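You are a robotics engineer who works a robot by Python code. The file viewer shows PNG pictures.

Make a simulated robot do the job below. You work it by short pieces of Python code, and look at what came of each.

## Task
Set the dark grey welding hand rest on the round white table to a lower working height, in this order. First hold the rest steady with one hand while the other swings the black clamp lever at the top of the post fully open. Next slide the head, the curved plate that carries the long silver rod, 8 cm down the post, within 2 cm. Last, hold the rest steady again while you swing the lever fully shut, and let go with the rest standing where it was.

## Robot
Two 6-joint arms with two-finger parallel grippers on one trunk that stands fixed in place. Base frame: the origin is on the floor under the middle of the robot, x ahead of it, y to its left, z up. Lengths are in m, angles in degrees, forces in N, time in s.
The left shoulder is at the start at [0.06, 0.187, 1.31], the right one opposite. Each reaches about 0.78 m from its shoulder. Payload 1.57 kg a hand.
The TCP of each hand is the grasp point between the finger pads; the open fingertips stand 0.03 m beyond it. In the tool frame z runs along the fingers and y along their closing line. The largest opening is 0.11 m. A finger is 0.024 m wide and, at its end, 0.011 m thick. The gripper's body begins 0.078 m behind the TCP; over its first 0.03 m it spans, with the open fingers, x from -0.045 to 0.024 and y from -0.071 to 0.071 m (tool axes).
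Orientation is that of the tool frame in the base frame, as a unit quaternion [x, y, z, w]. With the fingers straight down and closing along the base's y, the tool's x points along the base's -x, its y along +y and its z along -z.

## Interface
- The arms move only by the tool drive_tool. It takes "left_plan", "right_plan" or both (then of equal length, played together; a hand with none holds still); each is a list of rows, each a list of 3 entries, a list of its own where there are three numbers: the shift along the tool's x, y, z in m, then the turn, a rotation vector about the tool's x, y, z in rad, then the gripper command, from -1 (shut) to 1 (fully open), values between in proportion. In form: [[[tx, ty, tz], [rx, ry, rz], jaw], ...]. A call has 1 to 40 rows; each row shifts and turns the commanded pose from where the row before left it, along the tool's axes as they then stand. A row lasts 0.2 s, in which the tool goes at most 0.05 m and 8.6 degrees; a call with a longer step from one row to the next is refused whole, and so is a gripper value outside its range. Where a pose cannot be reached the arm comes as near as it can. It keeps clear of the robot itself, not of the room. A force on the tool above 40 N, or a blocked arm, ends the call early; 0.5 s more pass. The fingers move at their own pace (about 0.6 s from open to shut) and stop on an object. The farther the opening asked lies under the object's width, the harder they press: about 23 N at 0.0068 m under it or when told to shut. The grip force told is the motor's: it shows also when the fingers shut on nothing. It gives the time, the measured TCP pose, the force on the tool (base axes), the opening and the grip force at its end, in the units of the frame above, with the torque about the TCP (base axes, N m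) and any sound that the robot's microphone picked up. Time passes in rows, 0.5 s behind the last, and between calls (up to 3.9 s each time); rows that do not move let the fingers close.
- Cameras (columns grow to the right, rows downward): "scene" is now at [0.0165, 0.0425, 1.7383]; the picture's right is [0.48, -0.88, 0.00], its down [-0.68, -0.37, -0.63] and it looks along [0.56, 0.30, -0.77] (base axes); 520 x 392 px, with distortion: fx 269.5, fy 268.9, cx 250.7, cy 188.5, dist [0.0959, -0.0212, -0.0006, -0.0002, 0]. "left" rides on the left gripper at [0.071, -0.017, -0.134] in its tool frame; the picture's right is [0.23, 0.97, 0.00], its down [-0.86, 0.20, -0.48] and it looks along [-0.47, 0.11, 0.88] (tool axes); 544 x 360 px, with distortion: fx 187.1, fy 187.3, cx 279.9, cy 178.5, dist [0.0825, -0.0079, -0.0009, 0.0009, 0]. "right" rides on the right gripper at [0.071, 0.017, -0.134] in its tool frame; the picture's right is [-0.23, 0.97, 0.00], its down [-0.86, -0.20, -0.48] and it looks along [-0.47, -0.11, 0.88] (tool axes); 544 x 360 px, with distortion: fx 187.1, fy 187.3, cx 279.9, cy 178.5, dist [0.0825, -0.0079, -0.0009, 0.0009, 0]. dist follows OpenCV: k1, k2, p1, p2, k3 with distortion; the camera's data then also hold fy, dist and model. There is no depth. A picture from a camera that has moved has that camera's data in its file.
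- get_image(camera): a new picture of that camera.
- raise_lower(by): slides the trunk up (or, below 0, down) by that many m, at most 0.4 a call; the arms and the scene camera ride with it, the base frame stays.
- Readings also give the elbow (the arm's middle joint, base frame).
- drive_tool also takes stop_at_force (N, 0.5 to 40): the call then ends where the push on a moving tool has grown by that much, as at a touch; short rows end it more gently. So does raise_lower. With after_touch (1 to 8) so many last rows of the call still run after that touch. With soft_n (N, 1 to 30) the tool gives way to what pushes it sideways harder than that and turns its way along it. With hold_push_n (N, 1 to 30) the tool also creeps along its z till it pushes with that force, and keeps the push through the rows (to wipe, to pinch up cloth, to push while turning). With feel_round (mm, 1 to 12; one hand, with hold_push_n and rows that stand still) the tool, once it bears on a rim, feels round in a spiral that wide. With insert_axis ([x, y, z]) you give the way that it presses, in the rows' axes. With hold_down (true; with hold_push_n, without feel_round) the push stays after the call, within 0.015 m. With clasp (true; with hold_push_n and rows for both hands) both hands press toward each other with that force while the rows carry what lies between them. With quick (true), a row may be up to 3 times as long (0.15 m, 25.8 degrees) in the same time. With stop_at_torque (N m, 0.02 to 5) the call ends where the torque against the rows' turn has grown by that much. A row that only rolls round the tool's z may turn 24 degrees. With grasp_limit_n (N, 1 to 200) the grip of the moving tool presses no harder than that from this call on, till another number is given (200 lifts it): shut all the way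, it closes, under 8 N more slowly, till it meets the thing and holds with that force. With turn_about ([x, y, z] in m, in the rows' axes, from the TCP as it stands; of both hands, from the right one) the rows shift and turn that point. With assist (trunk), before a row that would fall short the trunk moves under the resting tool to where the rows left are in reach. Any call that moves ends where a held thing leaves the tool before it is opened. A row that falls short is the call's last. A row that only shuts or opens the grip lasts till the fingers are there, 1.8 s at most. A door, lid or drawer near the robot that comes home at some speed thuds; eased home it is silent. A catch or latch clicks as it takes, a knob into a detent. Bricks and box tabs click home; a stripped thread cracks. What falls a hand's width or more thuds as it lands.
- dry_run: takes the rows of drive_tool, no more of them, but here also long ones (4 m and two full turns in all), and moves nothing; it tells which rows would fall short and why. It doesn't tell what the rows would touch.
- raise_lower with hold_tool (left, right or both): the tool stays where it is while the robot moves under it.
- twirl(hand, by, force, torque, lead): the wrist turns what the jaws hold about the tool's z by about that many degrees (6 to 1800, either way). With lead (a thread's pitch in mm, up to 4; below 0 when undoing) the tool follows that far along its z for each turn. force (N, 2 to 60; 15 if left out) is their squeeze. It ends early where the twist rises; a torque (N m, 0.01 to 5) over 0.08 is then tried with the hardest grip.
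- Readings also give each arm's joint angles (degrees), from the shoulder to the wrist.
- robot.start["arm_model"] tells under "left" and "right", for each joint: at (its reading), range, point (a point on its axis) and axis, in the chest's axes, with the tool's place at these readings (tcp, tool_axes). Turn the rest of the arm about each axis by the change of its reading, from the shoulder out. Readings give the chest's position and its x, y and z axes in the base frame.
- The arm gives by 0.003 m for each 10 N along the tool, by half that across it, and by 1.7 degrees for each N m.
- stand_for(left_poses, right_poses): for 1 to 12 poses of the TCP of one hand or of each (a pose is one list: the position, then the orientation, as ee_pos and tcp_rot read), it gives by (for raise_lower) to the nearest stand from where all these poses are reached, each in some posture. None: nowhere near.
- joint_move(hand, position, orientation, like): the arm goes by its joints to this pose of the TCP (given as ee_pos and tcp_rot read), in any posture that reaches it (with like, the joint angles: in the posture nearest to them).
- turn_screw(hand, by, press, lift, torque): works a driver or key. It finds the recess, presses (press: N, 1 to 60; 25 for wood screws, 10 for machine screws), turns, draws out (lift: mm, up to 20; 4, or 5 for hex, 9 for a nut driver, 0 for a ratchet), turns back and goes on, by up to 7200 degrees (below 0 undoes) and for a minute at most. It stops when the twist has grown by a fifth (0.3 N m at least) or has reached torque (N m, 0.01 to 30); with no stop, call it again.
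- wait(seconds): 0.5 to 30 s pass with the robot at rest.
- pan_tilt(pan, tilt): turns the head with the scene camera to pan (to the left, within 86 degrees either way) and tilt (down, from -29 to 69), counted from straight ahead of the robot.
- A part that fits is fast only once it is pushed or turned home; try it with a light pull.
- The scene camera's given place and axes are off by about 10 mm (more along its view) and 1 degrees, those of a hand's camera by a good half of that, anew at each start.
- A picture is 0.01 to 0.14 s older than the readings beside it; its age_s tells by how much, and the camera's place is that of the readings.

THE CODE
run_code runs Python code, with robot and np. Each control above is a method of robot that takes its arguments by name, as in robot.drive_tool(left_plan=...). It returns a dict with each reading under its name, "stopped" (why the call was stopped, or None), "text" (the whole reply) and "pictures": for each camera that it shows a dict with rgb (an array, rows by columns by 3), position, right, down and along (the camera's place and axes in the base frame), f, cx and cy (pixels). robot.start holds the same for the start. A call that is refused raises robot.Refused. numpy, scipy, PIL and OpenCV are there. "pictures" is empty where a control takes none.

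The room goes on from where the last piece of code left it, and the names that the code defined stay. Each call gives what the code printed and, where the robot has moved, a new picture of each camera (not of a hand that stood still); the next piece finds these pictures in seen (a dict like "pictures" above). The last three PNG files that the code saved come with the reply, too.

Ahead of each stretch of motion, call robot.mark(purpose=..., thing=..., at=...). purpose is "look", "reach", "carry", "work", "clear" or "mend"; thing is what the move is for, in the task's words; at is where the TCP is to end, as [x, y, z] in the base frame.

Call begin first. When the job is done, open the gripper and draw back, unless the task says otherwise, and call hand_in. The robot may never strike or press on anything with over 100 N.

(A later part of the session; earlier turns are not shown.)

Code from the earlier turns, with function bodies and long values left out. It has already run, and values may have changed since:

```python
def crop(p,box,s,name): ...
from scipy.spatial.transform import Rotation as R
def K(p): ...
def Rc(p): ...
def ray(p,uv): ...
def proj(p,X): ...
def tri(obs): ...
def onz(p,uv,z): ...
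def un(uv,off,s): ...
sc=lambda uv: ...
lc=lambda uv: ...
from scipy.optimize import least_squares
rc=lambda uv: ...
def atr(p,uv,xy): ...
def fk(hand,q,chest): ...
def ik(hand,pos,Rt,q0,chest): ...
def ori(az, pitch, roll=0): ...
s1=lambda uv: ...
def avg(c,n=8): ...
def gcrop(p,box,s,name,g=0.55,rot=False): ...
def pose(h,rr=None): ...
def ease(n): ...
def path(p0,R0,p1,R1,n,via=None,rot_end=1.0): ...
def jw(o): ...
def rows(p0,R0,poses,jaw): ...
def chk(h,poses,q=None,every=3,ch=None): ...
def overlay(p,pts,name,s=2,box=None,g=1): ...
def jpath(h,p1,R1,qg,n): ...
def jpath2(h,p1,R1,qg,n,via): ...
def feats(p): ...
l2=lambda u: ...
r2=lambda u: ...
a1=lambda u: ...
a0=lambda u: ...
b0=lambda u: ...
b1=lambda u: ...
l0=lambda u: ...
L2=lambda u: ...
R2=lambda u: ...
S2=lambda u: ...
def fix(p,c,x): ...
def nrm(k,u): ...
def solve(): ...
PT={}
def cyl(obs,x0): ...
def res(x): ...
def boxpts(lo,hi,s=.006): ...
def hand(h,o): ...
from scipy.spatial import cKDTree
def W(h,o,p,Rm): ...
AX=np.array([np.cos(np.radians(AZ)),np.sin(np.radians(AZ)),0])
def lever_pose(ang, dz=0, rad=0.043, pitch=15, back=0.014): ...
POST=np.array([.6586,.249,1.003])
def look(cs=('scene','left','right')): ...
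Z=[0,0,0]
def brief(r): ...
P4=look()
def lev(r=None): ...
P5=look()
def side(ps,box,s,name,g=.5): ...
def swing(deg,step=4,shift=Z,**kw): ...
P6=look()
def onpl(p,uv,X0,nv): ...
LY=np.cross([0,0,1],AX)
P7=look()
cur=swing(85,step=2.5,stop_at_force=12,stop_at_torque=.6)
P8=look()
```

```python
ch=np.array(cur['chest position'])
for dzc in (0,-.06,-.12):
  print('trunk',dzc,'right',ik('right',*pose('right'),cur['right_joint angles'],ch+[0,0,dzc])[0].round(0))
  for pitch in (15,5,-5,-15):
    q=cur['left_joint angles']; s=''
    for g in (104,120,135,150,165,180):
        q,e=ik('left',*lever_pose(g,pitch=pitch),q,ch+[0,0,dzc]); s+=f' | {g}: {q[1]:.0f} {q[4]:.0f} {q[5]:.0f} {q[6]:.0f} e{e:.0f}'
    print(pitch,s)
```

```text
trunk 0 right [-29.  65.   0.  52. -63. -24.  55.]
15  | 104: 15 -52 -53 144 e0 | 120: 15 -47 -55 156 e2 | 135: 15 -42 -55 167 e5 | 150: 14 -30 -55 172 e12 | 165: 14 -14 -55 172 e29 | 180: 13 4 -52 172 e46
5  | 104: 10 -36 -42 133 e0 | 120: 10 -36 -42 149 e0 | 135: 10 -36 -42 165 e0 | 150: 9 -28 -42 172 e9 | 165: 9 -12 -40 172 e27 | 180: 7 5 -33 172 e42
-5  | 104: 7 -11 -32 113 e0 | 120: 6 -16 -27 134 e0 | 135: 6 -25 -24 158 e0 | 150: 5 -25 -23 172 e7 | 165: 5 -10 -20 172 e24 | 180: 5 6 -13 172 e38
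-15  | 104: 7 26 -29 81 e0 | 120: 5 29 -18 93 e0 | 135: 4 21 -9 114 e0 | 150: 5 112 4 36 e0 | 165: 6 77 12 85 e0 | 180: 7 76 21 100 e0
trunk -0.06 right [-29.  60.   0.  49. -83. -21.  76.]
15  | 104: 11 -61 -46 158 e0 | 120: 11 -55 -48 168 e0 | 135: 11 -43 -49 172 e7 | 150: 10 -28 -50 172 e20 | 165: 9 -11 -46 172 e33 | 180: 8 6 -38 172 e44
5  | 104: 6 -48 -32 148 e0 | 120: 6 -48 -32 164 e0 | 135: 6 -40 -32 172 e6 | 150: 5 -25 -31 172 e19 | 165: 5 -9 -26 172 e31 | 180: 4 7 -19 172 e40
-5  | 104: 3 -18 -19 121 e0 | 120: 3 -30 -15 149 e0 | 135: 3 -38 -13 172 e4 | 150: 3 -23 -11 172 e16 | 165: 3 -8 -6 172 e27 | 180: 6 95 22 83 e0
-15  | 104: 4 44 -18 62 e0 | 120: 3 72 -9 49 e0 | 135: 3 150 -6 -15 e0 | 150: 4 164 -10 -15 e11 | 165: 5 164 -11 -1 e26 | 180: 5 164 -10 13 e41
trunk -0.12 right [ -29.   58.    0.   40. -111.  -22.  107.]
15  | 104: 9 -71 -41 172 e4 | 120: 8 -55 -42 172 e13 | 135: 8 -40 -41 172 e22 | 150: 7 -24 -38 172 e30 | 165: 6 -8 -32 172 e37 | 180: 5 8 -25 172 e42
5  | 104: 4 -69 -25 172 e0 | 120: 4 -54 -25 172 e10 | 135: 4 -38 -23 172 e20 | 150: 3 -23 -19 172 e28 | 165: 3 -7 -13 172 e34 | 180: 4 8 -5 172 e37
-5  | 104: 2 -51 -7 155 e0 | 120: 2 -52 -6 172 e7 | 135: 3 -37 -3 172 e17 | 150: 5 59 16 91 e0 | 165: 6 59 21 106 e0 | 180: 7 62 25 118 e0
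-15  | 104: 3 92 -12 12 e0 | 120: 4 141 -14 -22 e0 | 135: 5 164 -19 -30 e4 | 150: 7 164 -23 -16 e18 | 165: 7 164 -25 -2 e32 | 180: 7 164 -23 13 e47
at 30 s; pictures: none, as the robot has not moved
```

```python
def ldir(g): return R.from_rotvec(-AX*np.radians(g)).apply([0,0,-1])
def solve_fork(g,j5,j6,q,piv,cz,rad=.044):
    q=np.array(q,float); q[4]=j5;q[5]=j6
    def f(x):
        q[[0,1,3,6]]=x; p,Rm,_=fk('left',q,ch); Rm=Rm@DR
        return np.r_[(p+DP+Rm[:,2]*cz-piv-rad*ldir(g))*10,Rm[:,1]@ldir(g)]
    q[[0,1,3,6]]=least_squares(f,q[[0,1,3,6]].copy()).x; p,Rm,_=fk('left',q,ch)
    return q,p+DP,Rm@DR
q0=np.array(cur['left_joint angles']); p0,R0=pose('left'); pf,Rf,_=fk('left',q0,ch); DP=p0-pf; DR=Rf.T@R0
print(DP,np.degrees(R.from_matrix(DR).as_rotvec()))
DP=np.zeros(3);DR=np.eye(3); q0=ik('left',p0,R0,q0,ch)[0]
PIV=np.array([.6205,.2516,1.2150])
n=28; q=q0; pl=[]
for i in range(1,n+1):
    s=i/n; g=103.6+(186-103.6)*s
    j5=q0[4]+(70-q0[4])*(1-(1-s)**1.7); j6=q0[5]+(22-q0[5])*s
    q,p,Rm=solve_fork(g,j5,j6,q,PIV,.014+.003*min(1,3*s)); pl.append((p,Rm))
    tips=np.array([[sx*.012,sy*.021,.03] for sx in(-1,1) for sy in(-1,1)])@Rm.T+p
    if i%2==0: print(round(g),q.round(0),p,'mis',np.degrees(np.arcsin(Rm[:,1]@AX)).round(1),'tilt',np.degrees(np.arcsin(Rm[:,2]@ldir(g))).round(1),'tip',((tips-PIV)@AX).max().round(4))
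LP=rows(p0,R0,pl,jw(.019)); print(max(np.degrees(np.linalg.norm(x[1])) for x in LP))
print(robot.dry_run(left_plan=LP)['text'])
```

```text
[ 0.      0.0009 -0.0012] [ 0.0978 -0.013  -0.0545]
109 [ 15.  12.   0. 114. -39. -49. 139.] [0.6023 0.2136 1.2285] mis 1.9 tilt 8.7 tip 0.0177
115 [ 10.  10.   0. 117. -25. -43. 135.] [0.6015 0.2138 1.2327] mis 3.5 tilt 2.8 tip 0.0165
121 [  6.   8.   0. 117. -12. -38. 131.] [0.601  0.2145 1.237 ] mis 4.9 tilt -2.2 tip 0.0163
127 [  3.   6.   0. 115.   0. -33. 127.] [0.6006 0.2158 1.2413] mis 6.1 tilt -6.3 tip 0.0168
133 [  1.   5.   0. 113.  12. -27. 123.] [0.6005 0.2177 1.2455] mis 6.9 tilt -9.6 tip 0.0172
139 [ -0.   5.   0. 110.  22. -22. 119.] [0.6009 0.2204 1.2495] mis 7.4 tilt -12.2 tip 0.0178
145 [  0.   4.   0. 107.  32. -16. 115.] [0.6014 0.2238 1.2531] mis 7.5 tilt -14.0 tip 0.0181
151 [  1.   4.   0. 104.  41. -11. 111.] [0.6019 0.2277 1.2562] mis 7.3 tilt -15.2 tip 0.0182
157 [  3.   4.   0. 101.  49.  -5. 109.] [0.6023 0.2321 1.2588] mis 6.8 tilt -15.8 tip 0.0182
162 [  5.   4.   0.  99.  55.   0. 107.] [0.6028 0.2369 1.2609] mis 6.1 tilt -16.0 tip 0.0179
168 [  8.   5.   0.  97.  61.   6. 106.] [0.6032 0.2419 1.2624] mis 5.3 tilt -15.9 tip 0.0176
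174 [ 11.   5.   0.  96.  65.  11. 106.] [0.6037 0.2471 1.2632] mis 4.3 tilt -15.7 tip 0.0173
180 [ 14.   6.   0.  94.  69.  17. 108.] [0.6042 0.2524 1.2636] mis 3.2 tilt -15.7 tip 0.0169
186 [ 16.   7.   0.  92.  70.  22. 111.] [0.6047 0.2576 1.2635] mis 2.2 tilt -16.0 tip 0.0166
4.8888332367632685
every row is in reach
at 30 s; pictures: scene
```

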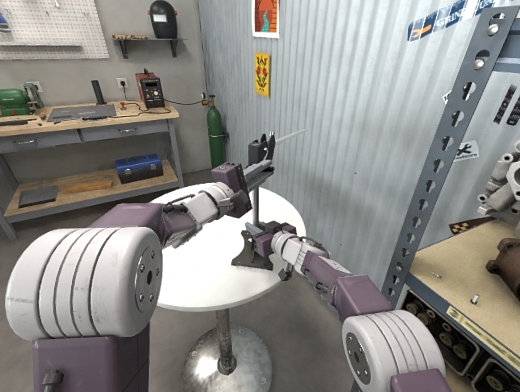

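```python
n=28; q=q0; pl=[]; GS=[]
for i in range(1,n+1):
    s=i/n; g=103.6+(190-103.6)*s
    j5=q0[4]+(72-q0[4])*(1-(1-s)**1.35); j6=q0[5]+(25-q0[5])*s
    q,p,Rm=solve_fork(g,j5,j6,q,PIV,.014+.003*min(1,3*s)); pl.append((p,Rm)); GS.append(g)
print([np.degrees(np.arcsin(Rm[:,1]@AX)).round(0).item() for p,Rm in pl])
PL_OPEN=pl
def lev2(piv,cz=.017):
    p,Rm=pose('left'); c=p+Rm[:,2]*cz-piv; g=np.degrees(np.arctan2(-c@LY,-c[2]))
    if g<-90: g+=360
    Fv=np.array(cur.get('left_mean force',cur['left_ft_force'])); M=np.array(cur['left_moment'])+np.cross(p-piv,Fv)
    print('fork angle',g.round(1),'rad',np.hypot(c@LY,c[2]).round(4),'depth',(c@AX).round(4),'torque cw+',(M@AX).round(3),cur['left_joint angles'])
cur=robot.drive_tool(left_plan=[[(R0.T@np.array([.001,.001,0])).tolist(),Z,jw(.019)]]); brief(cur); lev2(PIV)
LP=rows(*pose('left'),pl,jw(.019)); t=robot.dry_run(left_plan=LP)['text']; print(t)
if t.startswith('every row') and np.linalg.norm(cur['left_ft_force'])<3.5:
    cur=robot.drive_tool(left_plan=LP,stop_at_force=7); brief(cur); lev2(PIV)
P9=look()
side([P8['left'],P9['left']],(215,100,325,235),6,'a.png')
side([P8['scene'],P9['scene']],(225,120,315,275),6,'b.png',g=.7)
```

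```text
[0.0, 1.0, 1.0, 2.0, 3.0, 3.0, 4.0, 4.0, 5.0, 6.0, 6.0, 6.0, 7.0, 7.0, 7.0, 7.0, 7.0, 7.0, 6.0, 6.0, 6.0, 5.0, 5.0, 4.0, 4.0, 3.0, 2.0, 2.0]
stop None
  left [0.604, 0.2116, 1.2245] F [0.0, 0.1, 0.7] M [-0.03, 0.01, -0.02] open 0.0186 0.0
  right [0.6565, 0.2477, 1.0041] F [-1.4, -2.5, -0.3] M [0.04, 0.16, 0.1] open 0.0177 22.9
fork angle 103.0 rad 0.0472 depth 0.0037 torque cw+ -0.061 [19.4, 15.6, 0.0, 109.4, -52.9, -54.3, 144.5]
every row is in reach
stop stopped in row 6 (left hand): the force on the tool changed by as much as was asked; the commanded pose now lies on the row's line, as far along as the tool got
  left [0.601, 0.2148, 1.233] F [-2.4, -2.0, -4.5] M [0.06, 0.07, -0.05] open 0.0197 2.2
  right [0.6574, 0.249, 1.0038] F [0.2, -0.4, -0.1] M [0.16, 0.03, 0.01] open 0.0177 23.1
fork angle 115.5 rad 0.0438 depth 0.0011 torque cw+ 0.266 [12.2, 9.6, 0.0, 115.1, -32.1, -42.7, 140.6]
at 33 s; pictures: scene, left, a.png, b.png
```

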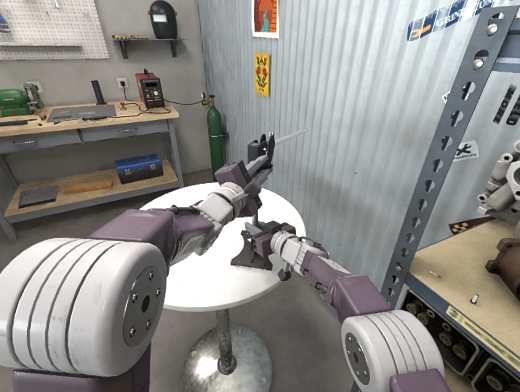

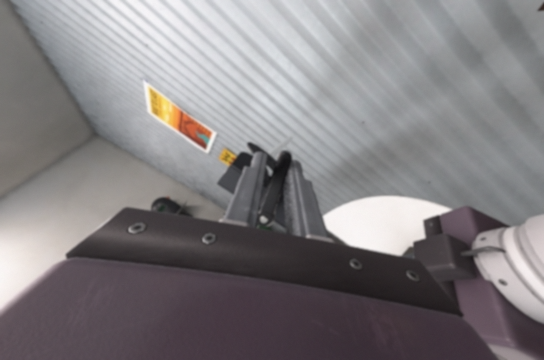

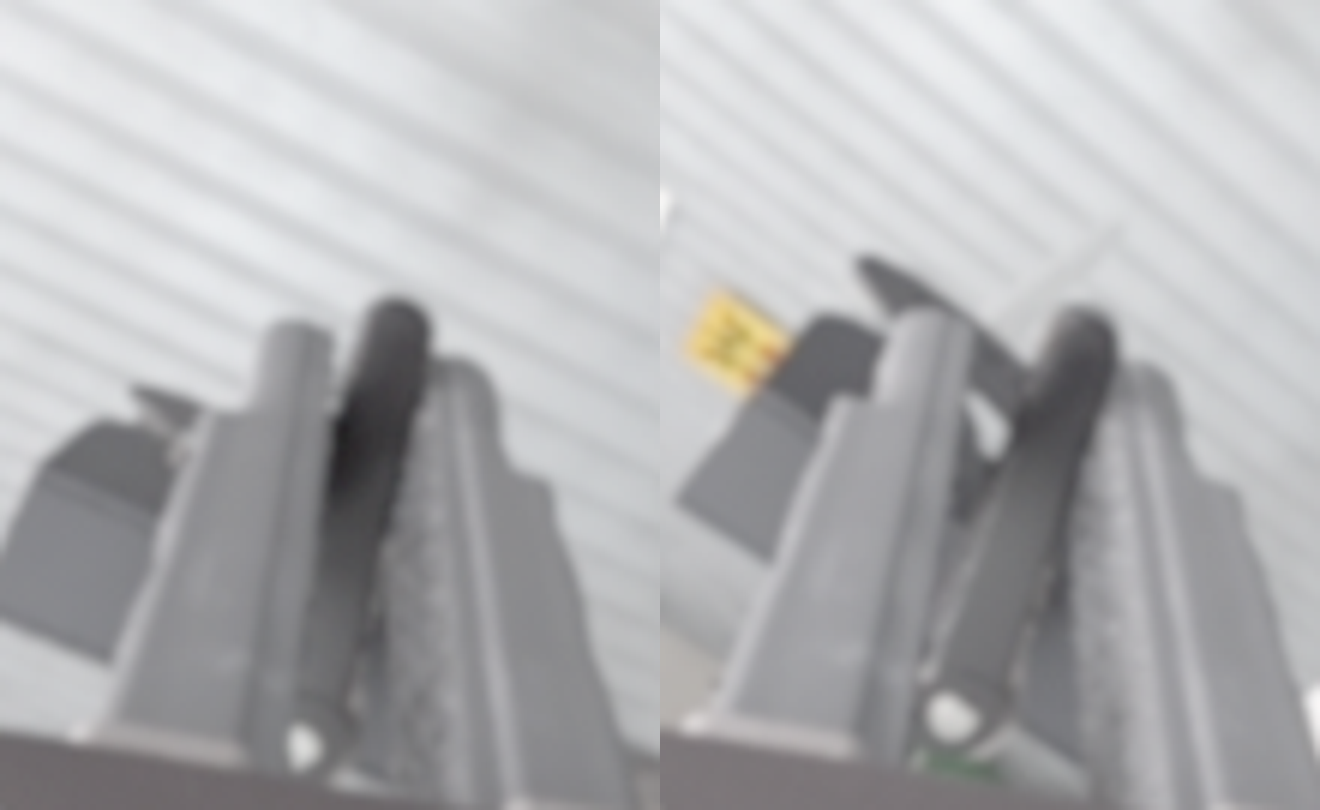

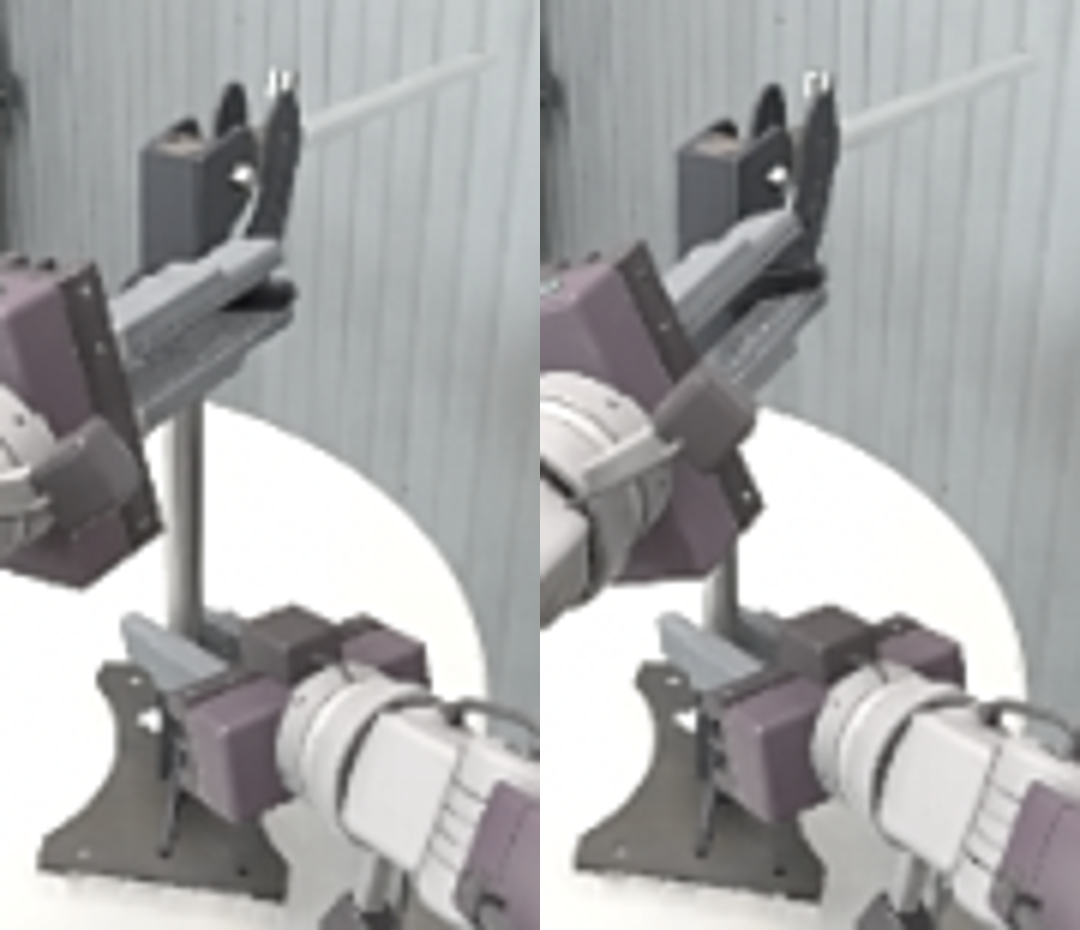

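```python
def levang(P,pv,tp,dz=0):
    a=onpl(P,pv,PT['pivot'],AX);b=onpl(P,tp,PT['tip'],AX)
    print('pivot',a,'tip',b,'angle',np.degrees(np.arctan2(-(b-a)@LY,(a-b)[2])).round(1))
f=lambda u:un(u,(215,100),6)
levang(P8['left'],f((301,745)),f((400,300)))
levang(P9['left'],f((952-660,715)),f((1088-660,310)))
LP=rows(*pose('left'),PL_OPEN[4:8],jw(.019))
cur=robot.drive_tool(left_plan=LP,stop_at_force=6); brief(cur); lev2(PIV)
P10=look()
side([P9['left'],P10['left']],(215,100,325,235),6,'a.png')
side([P9['scene'],P10['scene']],(225,120,315,275),6,'b.png',g=.7)
```

```text
pivot [0.6145 0.2528 1.2131] tip [0.6133 0.1879 1.2286] angle 103.5
pivot [0.6147 0.2545 1.2145] tip [0.6137 0.1915 1.2376] angle 110.2
stop stopped in row 3 (left hand): the force on the tool changed by as much as was asked; the commanded pose now lies on the row's line, as far along as the tool got
  left [0.6012, 0.2152, 1.2332] F [-1.4, -2.3, -5.1] M [0.09, 0.11, -0.05] open 0.0201 3.1
  right [0.6581, 0.2489, 1.0044] F [0.0, 2.1, -2.1] M [0.02, 0.0, -0.07] open 0.0177 23.2
fork angle 116.5 rad 0.0424 depth 0.0013 torque cw+ 0.317 [9.0, 8.5, 0.0, 116.0, -22.3, -39.3, 138.1]
at 34 s; pictures: scene, left, a.png, b.png
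```

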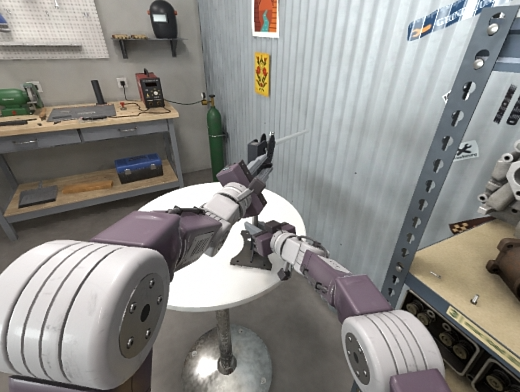

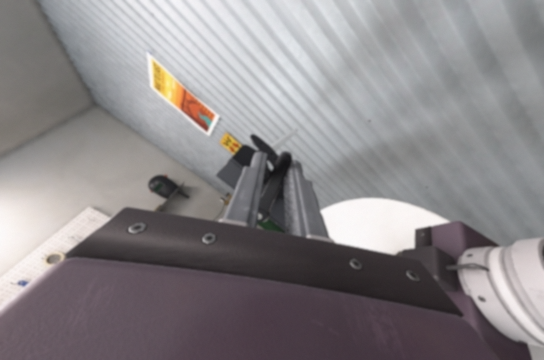

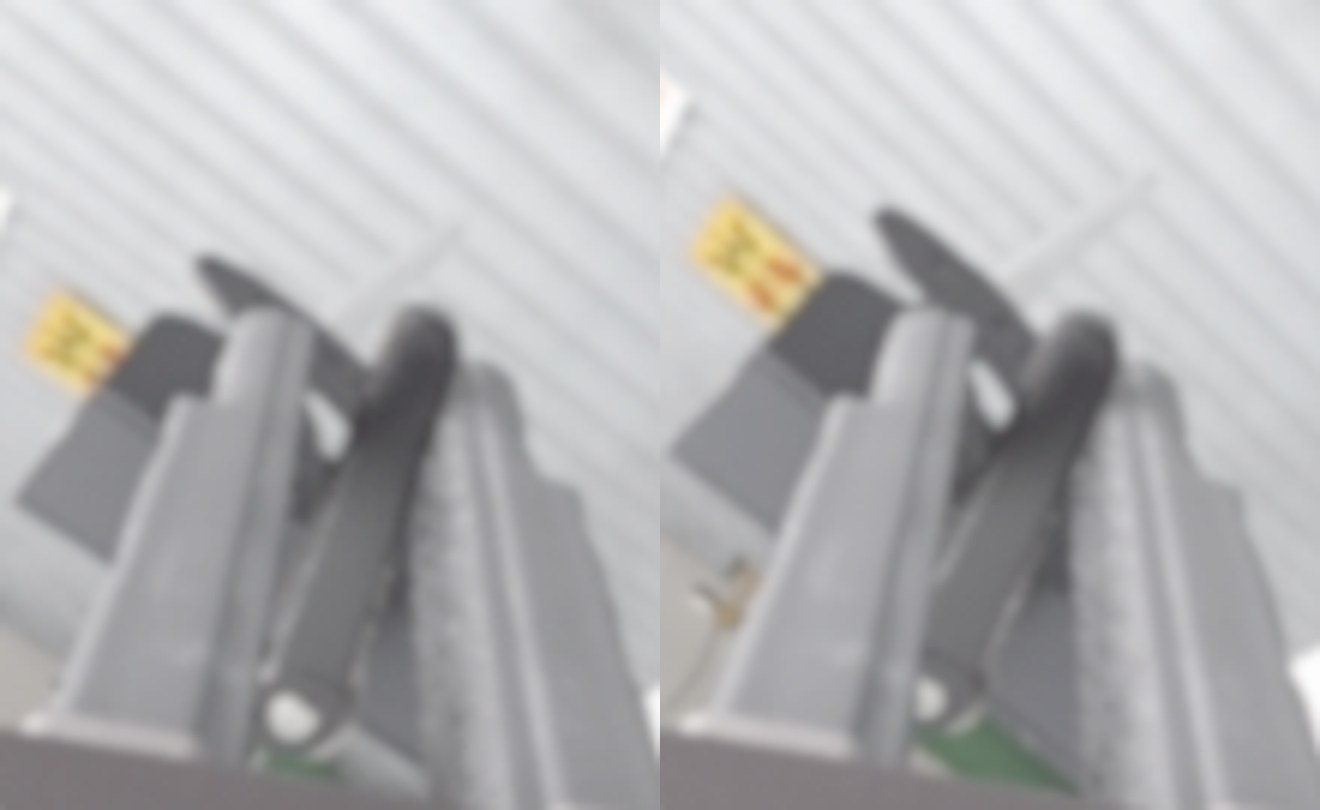

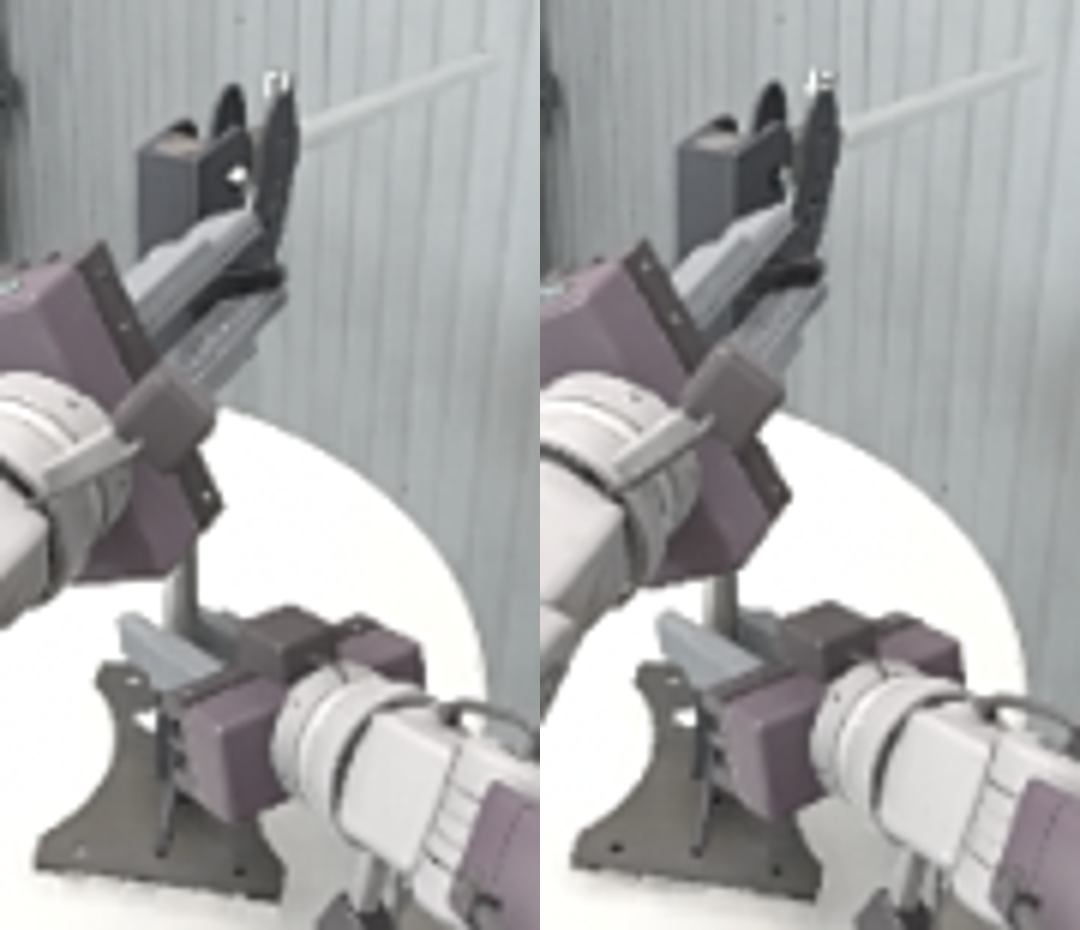

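```python
levang(P10['left'],f((924-660,697)),f((1090-660,317)))
ch=np.array(cur['chest position']); p0,R0=pose('left'); q0=ik('left',p0,R0,cur['left_joint angles'],ch)[0]
AZ=-6.0; AX=np.array([np.cos(np.radians(AZ)),np.sin(np.radians(AZ)),0]); LY=np.cross([0,0,1],AX)
PIV=np.array([.6205,.2538,1.2145])
HG=PIV+AX*.0225+[0,0,.040]; RH=ori(AZ,12,180)
qh,e=ik('left',HG,RH,[14,10,0,90,70,17,108],ch); print(HG,qh.round(0),e)
# in joint space through the straight wrist; position along a curve that backs off the lever and comes in above the hub
from scipy.interpolate import PchipInterpolator as PC
c0=p0-PIV; g0=np.degrees(np.arctan2(-c0@LY,-c0[2])); rad0=np.hypot(c0@LY,c0[2]); d0=c0@AX; print(g0,rad0,d0)
n=20
fd=PC([0,4,7,12,20],[d0,-.04,-.048,-.042,.0225]); fg=PC([0,2,4,15,20],[g0,112,114,180,180]); fr=PC([0,4,12,20],[rad0,rad0,.051,.040]); fs=PC([0,3,16,20],[0,0.02,1,1])
roll0=121; pl=[]; q=q0.copy()
for i in range(1,n+1):
    p=PIV+AX*fd(i)+ldir(float(fg(i)))*fr(i); s=float(fs(i))
    if i<16:
        qe=ik('left',PIV+AX*fd(16)+ldir(180)*fr(16),RH,qh,ch)[0]
        q[4:]=q0[4:]+(qe[4:]-q0[4:])*s
        def ff(x):
            q[[0,1,3]]=x; return fk('left',q,ch)[0]-p
        q[[0,1,3]]=least_squares(ff,q[[0,1,3]].copy()).x; Rm=fk('left',q,ch)[1]
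    else: Rm=RH
    pl.append((p,Rm))
def restpts(piv,g):
    M=np.stack([AX,LY,[0,0,1]],1)
    head=boxpts((.025,-.0135,-.058),(.07,.0135,.053),.003)@M.T+piv
    hub=boxpts((-.007,-.011,-.011),(.025,.011,.011),.002); hub=hub[np.hypot(hub[:,1],hub[:,2])<.0112]@M.T+piv
    ld=ldir(g); arm=boxpts((-.006,-.007,0),(.005,.007,.068),.002)@np.stack([AX,np.cross(ld,AX),ld],1).T+piv
    return np.vstack([head,hub,arm])
ol=[.03,.04]+[.046]*18
T=cKDTree(restpts(PIV,110)); print([round(float(T.query(W('left',o,*x))[0].min()),3) for x,o in zip(pl,ol)])
q=chk('left',pl,every=2)
LP=rows(p0,R0,pl,[jw(o) for o in ol]); print(max(np.degrees(np.linalg.norm(x[1])) for x in LP)); print(robot.dry_run(left_plan=LP)['text'])
print('slide'); q=chk('left',[(HG-[0,0,d],RH) for d in np.linspace(0,.078,9)],q,every=2)
print('shut'); q=chk('left',[lever_pose(g,-.078) for g in (170,140,110,90,60,30,0,-10)],q,every=1)
T=cKDTree(W('right',.02,*pose('right'))); print([round(float(T.query(W('left',.014,*lever_pose(g,-.078)))[0].min()),3) for g in (110,90,60,30,0,-10)])
```

```text
pivot [0.6147 0.2547 1.2168] tip [0.6139 0.1933 1.2403] angle 111.0
[0.6429 0.2514 1.2545] [14. 14.  0. 89. 90. 20. 85.] 4.846537154834061e-13
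114.83485008917067 0.04452336859584442 -0.015159473898476342
[0.003, 0.008, 0.01, 0.009, 0.008, 0.008, 0.009, 0.007, 0.006, 0.005, 0.007, 0.008, 0.007, 0.007, 0.008, 0.008, 0.009, 0.009, 0.009, 0.009]
left 0 [0.593 0.215 1.232] [  9.   7.   0. 118. -23. -39. 139.] 0.0
left 2 [0.581 0.217 1.232] [  9.   4.   0. 121. -21. -38. 138.] 0.0
left 4 [0.573 0.219 1.235] [  6.   1.   0. 122. -12. -33. 133.] 0.0
left 6 [0.569 0.223 1.243] [  2.  -1.   0. 118.   7. -23. 124.] 0.0
left 8 [0.571 0.231 1.254] [  2.  -2.   0. 111.  31. -10. 112.] 0.0
left 10 [0.575 0.242 1.263] [  7.  -1.   0. 104.  56.   3. 100.] 0.0
left 12 [0.581 0.253 1.265] [ 14.   1.   0. 101.  77.  15.  90.] 0.0
left 14 [0.593 0.257 1.264] [17.  4.  0. 99. 90. 21. 84.] 0.0
left 16 [0.61  0.255 1.261] [16.  8.  0. 96. 92. 22. 83.] 0.0
left 18 [0.631 0.253 1.257] [15. 12.  0. 91. 91. 20. 84.] 0.0
left 19 [0.643 0.251 1.254] [14. 14.  0. 89. 90. 20. 85.] 0.0
7.616342388353673
every row is in reach
slide
left 0 [0.643 0.251 1.254] [14. 14.  0. 89. 90. 20. 85.] 0.0
left 2 [0.643 0.251 1.235] [ 14.  15.   0.  92. 102.  20.  73.] 0.0
left 4 [0.643 0.251 1.216] [ 14.  16.   0.  96. 112.  21.  62.] 0.0
left 6 [0.643 0.251 1.196] [ 14.  17.   0.  99. 121.  23.  52.] 0.0
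left 8 [0.643 0.251 1.176] [ 14.  18.   0. 101. 128.  26.  44.] 0.0
shut
left 0 [0.606 0.248 1.175] [ 17.  26.   0. 119. 154.  73.   4.] 0.0
left 1 [0.604 0.23  1.167] [ 19.  26.   0. 118. 144.  72. -20.] 0.0
left 2 [0.603 0.218 1.15 ] [ 20.  25.   0. 117. 136.  66. -45.] 0.0
left 3 [0.603 0.216 1.136] [ 20.  24.   0. 116. 131.  61. -61.] 0.0
left 4 [0.603 0.221 1.117] [ 20.  22.   0. 115. 128.  52. -87.] 0.0
left 5 [0.605 0.236 1.102] [  18.   20.    0.  116.  131.   43. -117.] 0.0
left 6 [0.607 0.255 1.097] [  16.   19.    0.  117.  142.   36. -154.] 0.0
left 7 [0.608 0.262 1.098] [  16.   19.    0.  117.  147.   35. -168.] 0.0
[0.037, 0.034, 0.026, 0.03, 0.03, 0.034]
at 34 s; pictures: scene
```

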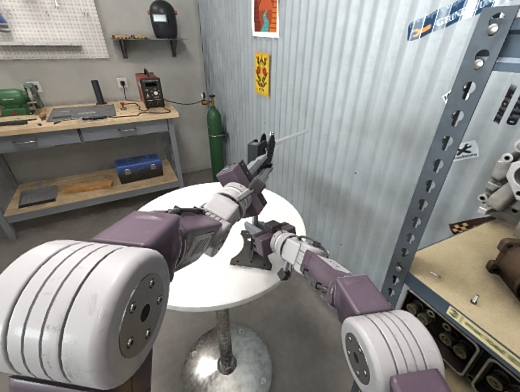

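```python
n=22
fd=PC([0,4,7,11,15,21,22],[d0,-.042,-.051,-.049,-.03,.02,.0225]); fg=PC([0,2,4,15,22],[g0,112,114,180,180]); fr=PC([0,4,12,22],[rad0,rad0,.052,.041]); fs=PC([0,3,16,22],[0,0.02,1,1])
pl=[]; q=q0.copy(); qe=ik('left',PIV+AX*fd(16)+ldir(180)*fr(16),RH,qh,ch)[0]
for i in range(1,n+1):
    p=PIV+AX*fd(i)+ldir(float(fg(i)))*fr(i); s=float(fs(i))
    if i<16:
        q[4:]=q0[4:]+(qe[4:]-q0[4:])*s
        q[[0,1,3]]=least_squares(ff,q[[0,1,3]].copy()).x; Rm=fk('left',q,ch)[1]
    else: Rm=RH
    pl.append((p,Rm))
ol=[.03,.04]+[.047]*20
LP=rows(p0,R0,pl,[jw(o) for o in ol]); LP=[[Z,Z,jw(.03)]]+LP
t=robot.dry_run(left_plan=LP)['text']; print(t)
if t.startswith('every row'):
    robot.mark(purpose="reach",thing="head of the hand rest",at=pl[-1][0].tolist())
    cur=robot.drive_tool(left_plan=LP); brief(cur); print(cur['left_joint angles'],pl[-1][0],np.degrees(R.from_matrix(RH.T@pose('left')[1]).as_rotvec()))
    P11=look()
    gcrop(P11['left'],(160,40,400,240),5,'a.png',g=.6)
    side([P4['scene'],P11['scene']],(225,120,315,275),6,'b.png',g=.7)
```

```text
every row is in reach
stop None
  left [0.6437, 0.2506, 1.2545] F [-0.5, 0.2, 0.0] M [-0.03, 0.04, -0.01] open 0.047 0.0
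  right [0.6574, 0.2499, 1.0023] F [-3.1, 0.6, -6.7] M [-0.04, -0.15, 0.0] open 0.0177 23.0
[13.8, 14.2, 0.0, 88.3, 89.4, 19.1, 86.1] [0.6429 0.2514 1.2555] [0.3117 0.0429 0.154 ]
at 40 s; pictures: scene, left, a.png, b.png
```

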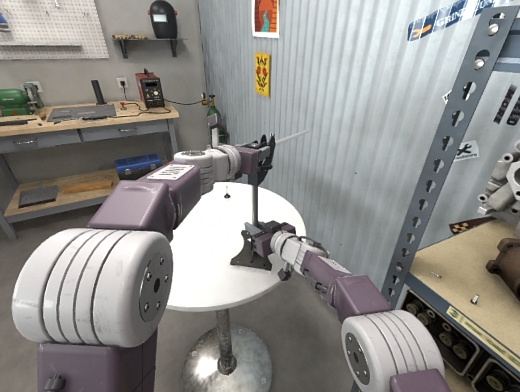

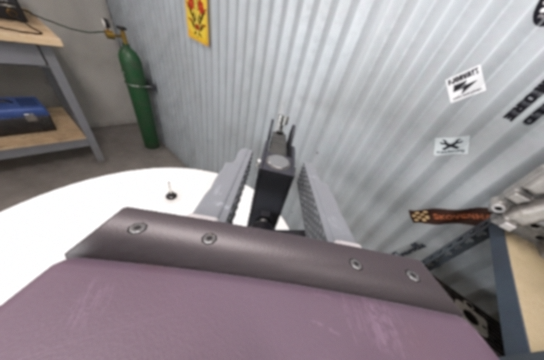

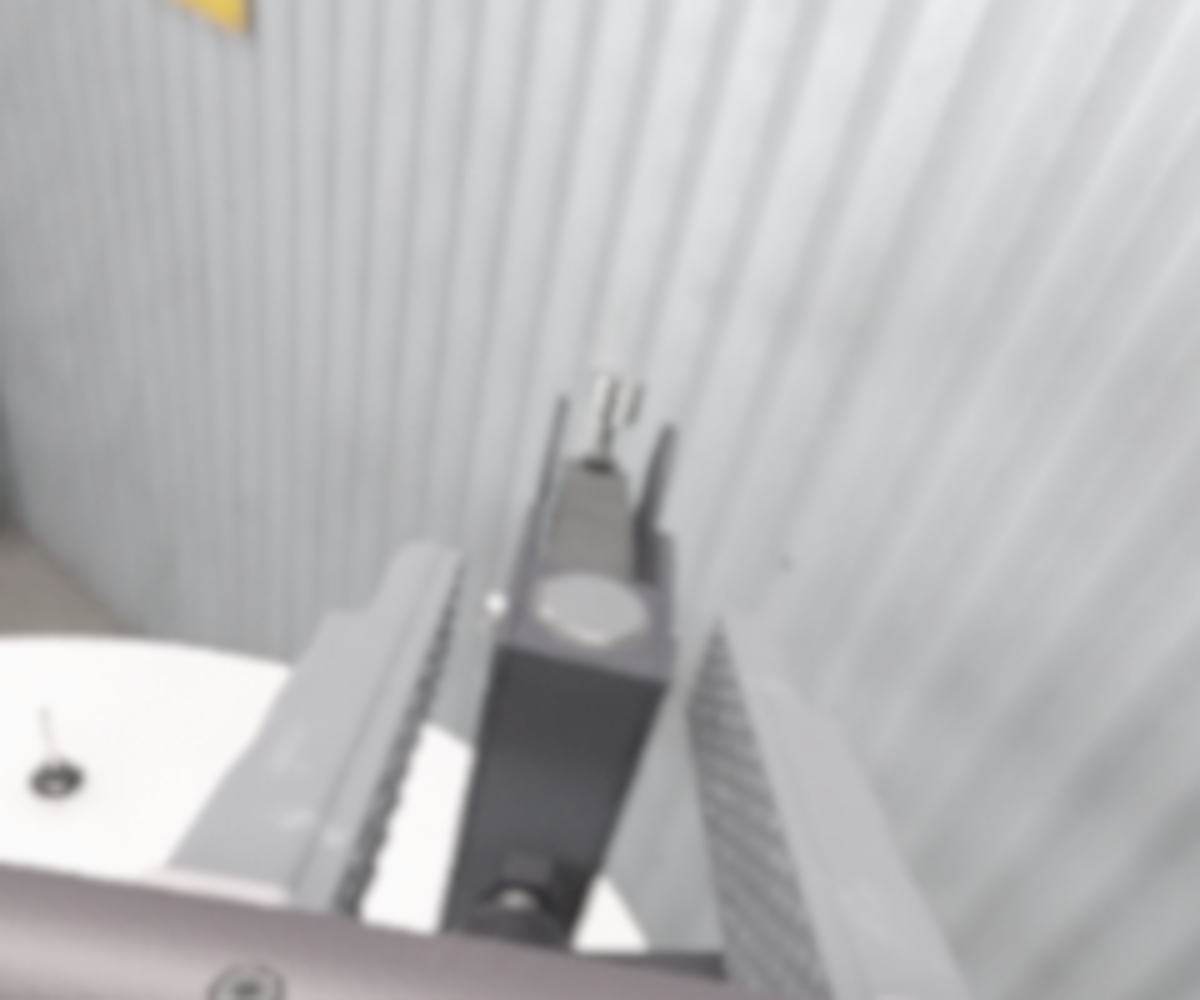

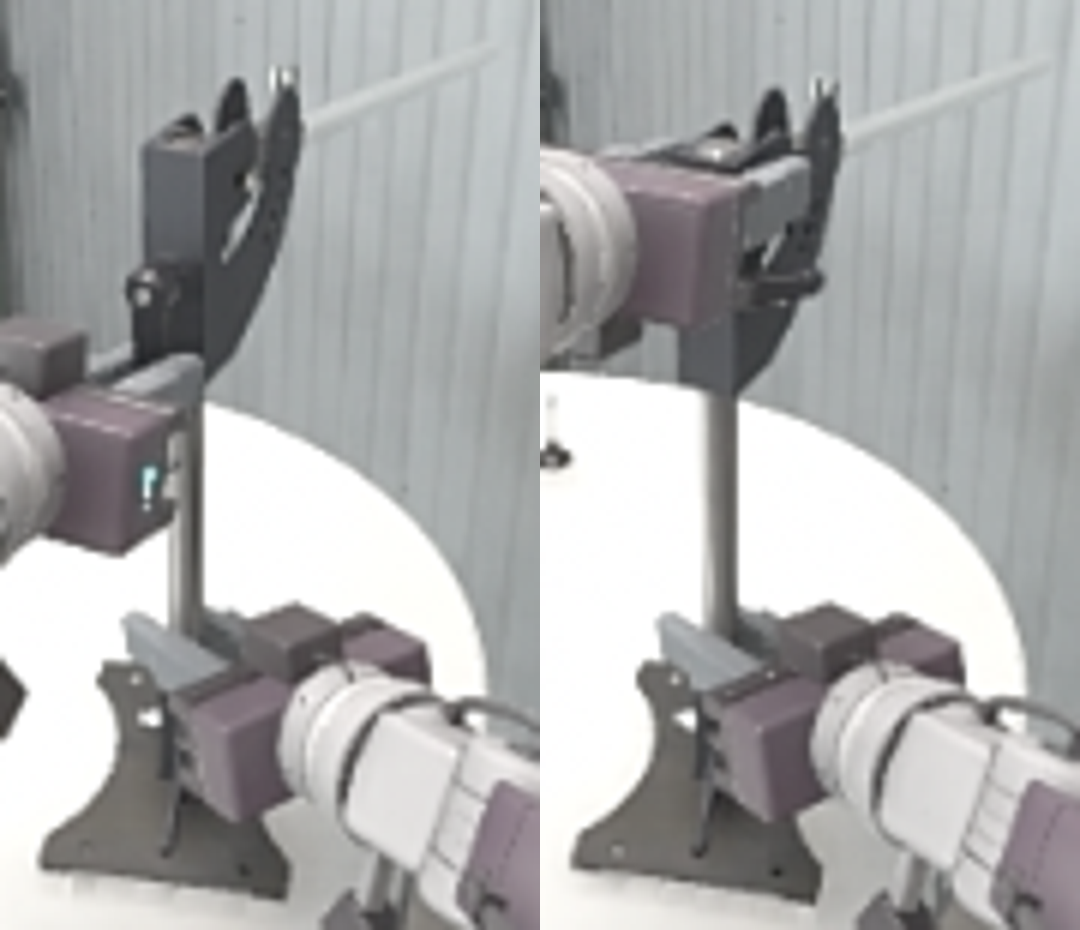

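```python
f5=lambda u:un(u,(160,40),5)
a=onz(P11['left'],f5((500,643)),1.2665);b=onz(P11['left'],f5((668,682)),1.2665);c=onz(P11['left'],f5((592,609)),1.269)
h1=onz(P11['left'],f5((563,397)),1.278);h2=onz(P11['left'],f5((671,427)),1.278)
print(a,b,c,h1,h2); m=(a+b)/2; d=(h1+h2)/2-m; print('yaw',np.degrees(np.arctan2(d[1],d[0])))
p0,R0=pose('left'); print('in tool',R0.T@(m-p0),R0.T@(c-p0))
fs6=lambda u:un(u,(225,120),6)
print('rod',onz(P4['scene'],fs6((497,47)),1.153),onz(P11['scene'],fs6((1048-540,62)),1.146))
for P,o,us in ((P4,0,[(38,866),(287,895),(102,663)]),(P11,540,[(570,866),(820,897),(640,663)])): print([onz(P['scene'],fs6((u[0]-o,u[1])),.924) for u in us])
```

```text
[0.6416 0.2664 1.2665] [0.638  0.2409 1.2665] [0.6503 0.2525 1.269 ] [0.7055 0.2575 1.278 ] [0.7016 0.2364 1.278 ]
yaw -5.958887511350368
in tool [ 0.0109 -0.0027 -0.0066] [ 0.0155 -0.0026  0.0032]
rod [1.1863 0.1953 1.153 ] [1.1756 0.1849 1.146 ]
[array([0.5651, 0.2936, 0.924 ]), array([0.5869, 0.1741, 0.924 ]), array([0.7188, 0.3201, 0.924 ])]
[array([0.5643, 0.297 , 0.924 ]), array([0.5849, 0.1767, 0.924 ]), array([0.7186, 0.3208, 0.924 ])]
at 40 s; pictures: none, as the robot has not moved
```

```python
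cur=robot.drive_tool(left_plan=[[[0,-.0015,0],Z,jw(.036)],[[0,-.001,0],Z,jw(.028)],[Z,Z,-1]]); brief(cur)
p0,R0=pose('left'); zs=p0[2]
if .02<cur['left_opening']<.032:
    pl=path(p0,R0,p0+[0,0,-.078],R0,18)
    robot.mark(purpose="work",thing="head of the hand rest: slide it 8 cm down the post",at=pl[-1][0].tolist())
    cur=robot.drive_tool(left_plan=rows(p0,R0,pl,-1),stop_at_force=22); brief(cur); print('went',zs-cur['left_ee_pos'][2])
P12=look()
gcrop(P12['left'],(160,40,400,240),5,'a.png',g=.6)
side([P4['scene'],P12['scene']],(225,120,315,275),6,'b.png',g=.7)
```

```text
stop None
  left [0.6452, 0.2512, 1.254] F [-0.7, -4.3, -0.6] M [-0.07, 0.0, -0.3] open 0.0289 22.3
  right [0.6579, 0.2497, 1.0024] F [0.8, 3.3, -5.5] M [-0.09, -0.14, 0.18] open 0.0177 23.2
stop None
  left [0.6452, 0.2516, 1.1782] F [-0.2, -7.0, 0.8] M [-0.22, -0.28, -0.45] open 0.0291 22.0
  right [0.6577, 0.25, 1.0037] F [-0.2, 2.6, -7.3] M [-0.07, -0.24, 0.13] open 0.0177 23.1
went 0.07580000000000009
at 46 s; pictures: scene, left, a.png, b.png
```

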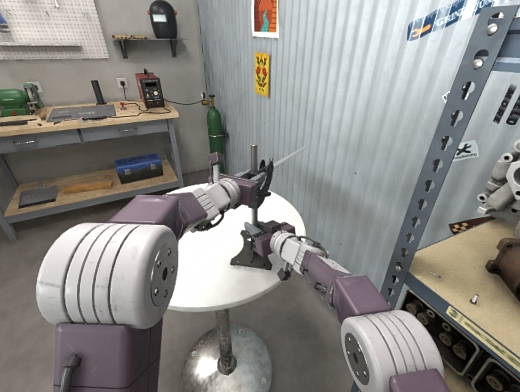

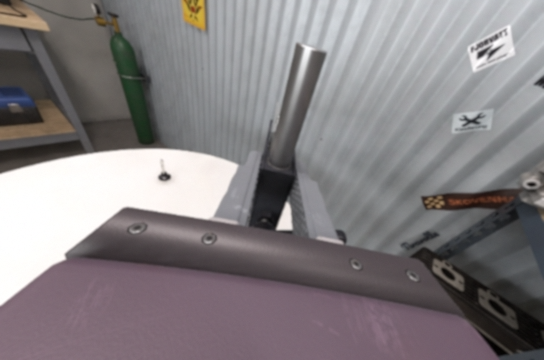

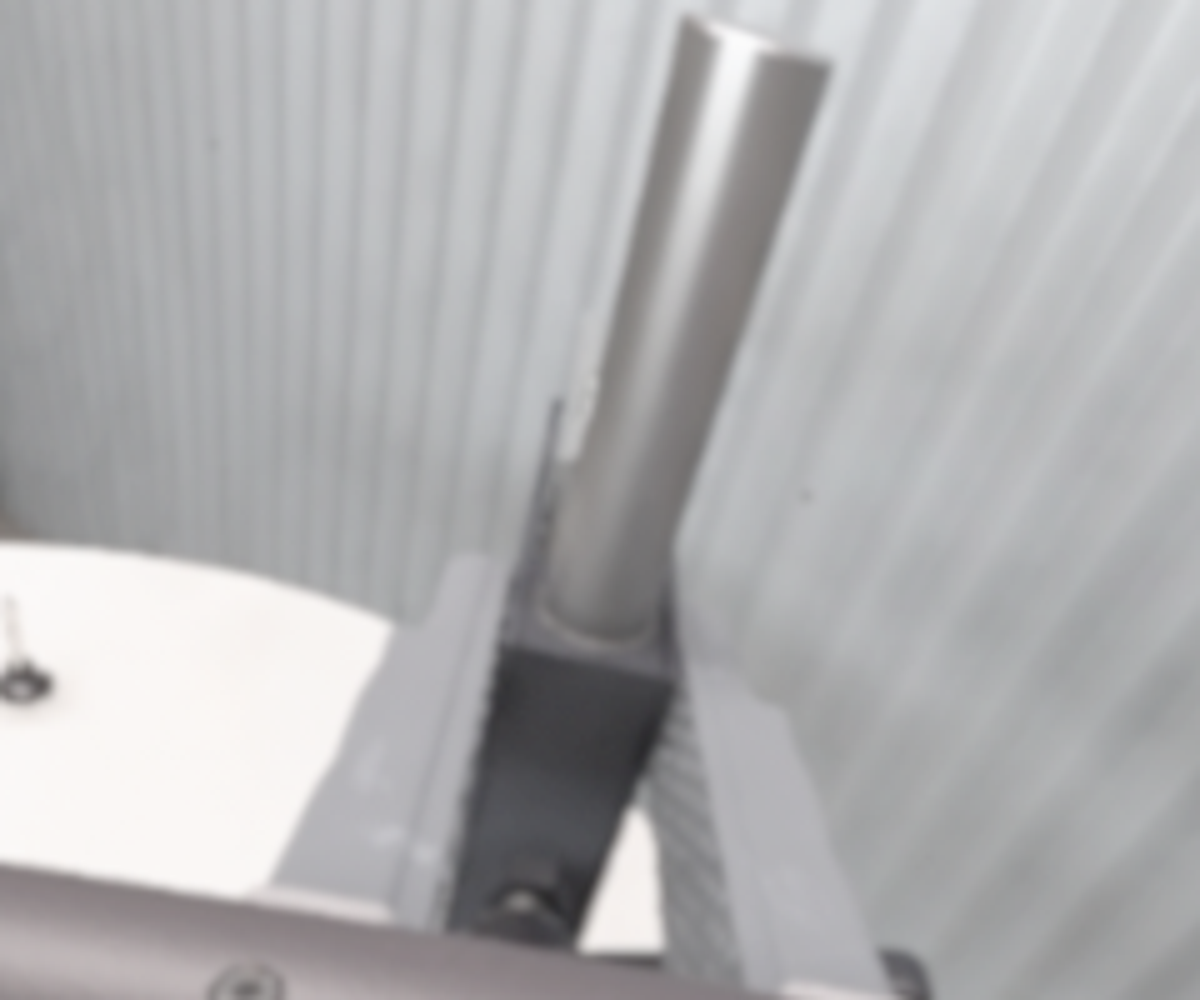

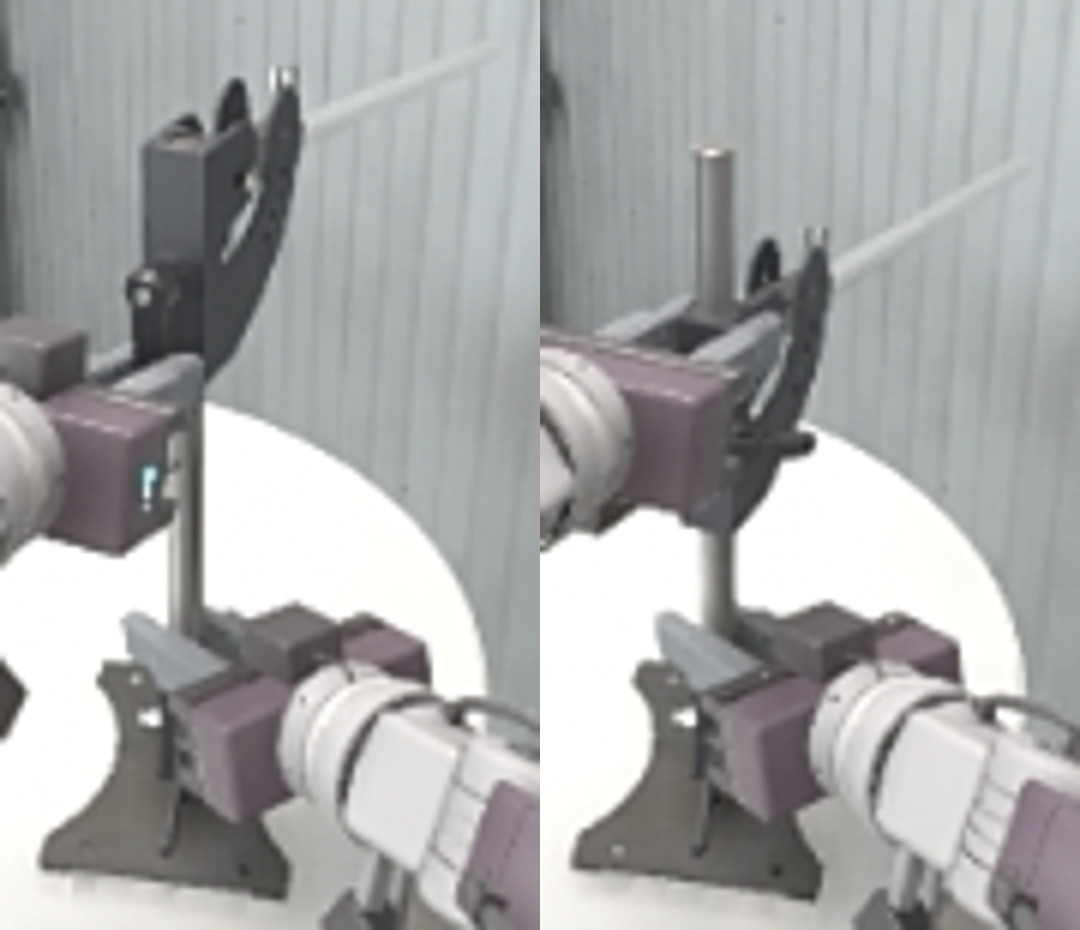

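```python
print('horn',atr(P4['scene'],fs6((237,78)),(.72,.257)),atr(P12['scene'],fs6((770-540,237)),(.72,.259)))
print('post top',atr(P12['left'],f5((757,42)),(.657,.251)),'head top',atr(P12['left'],f5((598,612)),(.657,.251)))
print('tip',onpl(P12['scene'],fs6((815-540,441)),PIV,AX),onpl(P11['scene'],fs6((823-540,281)),PIV,AX))
print('pivot',onpl(P12['left'],f5((521,902)),PT['pivot'],AX))
ch=np.array(cur['chest position']); PIV=np.array([.6195,.2545,1.1372])
for pitch in (15,20,25):
    print(pitch); chk('left',[lever_pose(g,0,.046,pitch,.015) for g in (108,60,30,0,-10)],[20,25,0,117,136,66,-45],every=1)
p0,R0=pose('left'); c0=p0-PIV; rad0=np.hypot(c0@LY,c0[2]); d0=c0@AX
p1,R1=lever_pose(108,0,.046,20,.015); c1=p1-PIV; rad1=np.hypot(c1@LY,c1[2]); d1=c1@AX; print(d0,rad0,d1,rad1)
n=22
fd=PC([0,1,6,10,15,18,21,22],[d0,d0-.004,-.034,-.051,-.052,-.04,d1-.003,d1]); fg=PC([0,5,17,22],[180,180,108,108]); fr=PC([0,8,17,22],[rad0,.052,rad1-.006,rad1]); fs=PC([0,4,19,22],[0,0,1,1])
rv=R.from_matrix(R0.T@R1).as_rotvec()
pl=[(PIV+AX*fd(i)+ldir(float(fg(i)))*fr(i),R0@R.from_rotvec(rv*float(fs(i))).as_matrix()) for i in range(1,n+1)]
ol=[.047]*12+[.042]*10
T=cKDTree(restpts(PIV,108)); print([round(float(T.query(W('left',o,*x))[0].min()),3) for x,o in zip(pl,ol)])
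T=cKDTree(W('right',.02,*pose('right'))); print(min(round(float(T.query(W('left',o,*x))[0].min()),3) for x,o in zip(pl,ol)))
LP=[[Z,Z,jw(.047)]]+rows(p0,R0,pl,[jw(o) for o in ol]); print(max(np.degrees(np.linalg.norm(x[1])) for x in LP)); print(robot.dry_run(left_plan=LP+rows(p1,R1,[lever_pose(g,0,.046,20,.015) for g in np.linspace(100,-10,15)],-1))['text'])
```

```text
horn [0.7234 0.2459 1.2763] [0.7239 0.2464 1.198 ]
post top [0.6568 0.2501 1.266 ] head top [0.6567 0.2499 1.1896]
tip [0.614  0.1917 1.1587] [0.614  0.1918 1.2337]
pivot [0.6151 0.2587 1.1667]
15
left 0 [0.601 0.216 1.15 ] [ 20.  24.   0. 117. 135.  66. -46.] 0.0
left 1 [0.601 0.22  1.116] [ 20.  22.   0. 116. 128.  52. -87.] 0.0
left 2 [0.603 0.235 1.101] [  18.   21.    0.  117.  131.   43. -117.] 0.0
left 3 [0.605 0.256 1.095] [  17.   20.    0.  117.  142.   37. -154.] 0.0
left 4 [0.606 0.263 1.096] [  16.   19.    0.  118.  147.   36. -168.] 0.0
20
left 0 [0.601 0.217 1.15 ] [ 23.  28.   0. 113. 129.  70. -43.] 0.0
left 1 [0.602 0.221 1.117] [ 22.  23.   0. 112. 117.  52. -78.] 0.0
left 2 [0.603 0.236 1.102] [  20.   20.    0.  112.  118.   40. -105.] 0.0
left 3 [0.605 0.256 1.096] [  16.   18.    0.  114.  132.   29. -144.] 0.0
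left 4 [0.606 0.263 1.097] [  15.   18.    0.  115.  141.   27. -161.] 0.0
25
left 0 [0.602 0.218 1.149] [ 25.  31.   0. 109. 123.  74. -40.] 0.0
left 1 [0.602 0.222 1.117] [ 24.  24.   0. 106. 107.  53. -70.] 0.0
left 2 [0.604 0.236 1.103] [ 21.  20.   0. 107. 103.  38. -91.] 0.0
left 3 [0.606 0.256 1.098] [  16.   17.    0.  110.  116.   22. -128.] 0.0
left 4 [0.607 0.263 1.098] [  14.   17.    0.  111.  130.   18. -149.] 0.0
0.025862345254440765 0.041000476801375085 -0.014095389311788616 0.04086969785011496
[0.01, 0.01, 0.01, 0.011, 0.012, 0.011, 0.012, 0.014, 0.017, 0.017, 0.017, 0.017, 0.017, 0.018, 0.019, 0.017, 0.015, 0.014, 0.014, 0.014, 0.014, 0.014]
0.039
7.755300496714024
every row is in reach
at 46 s; pictures: scene
```

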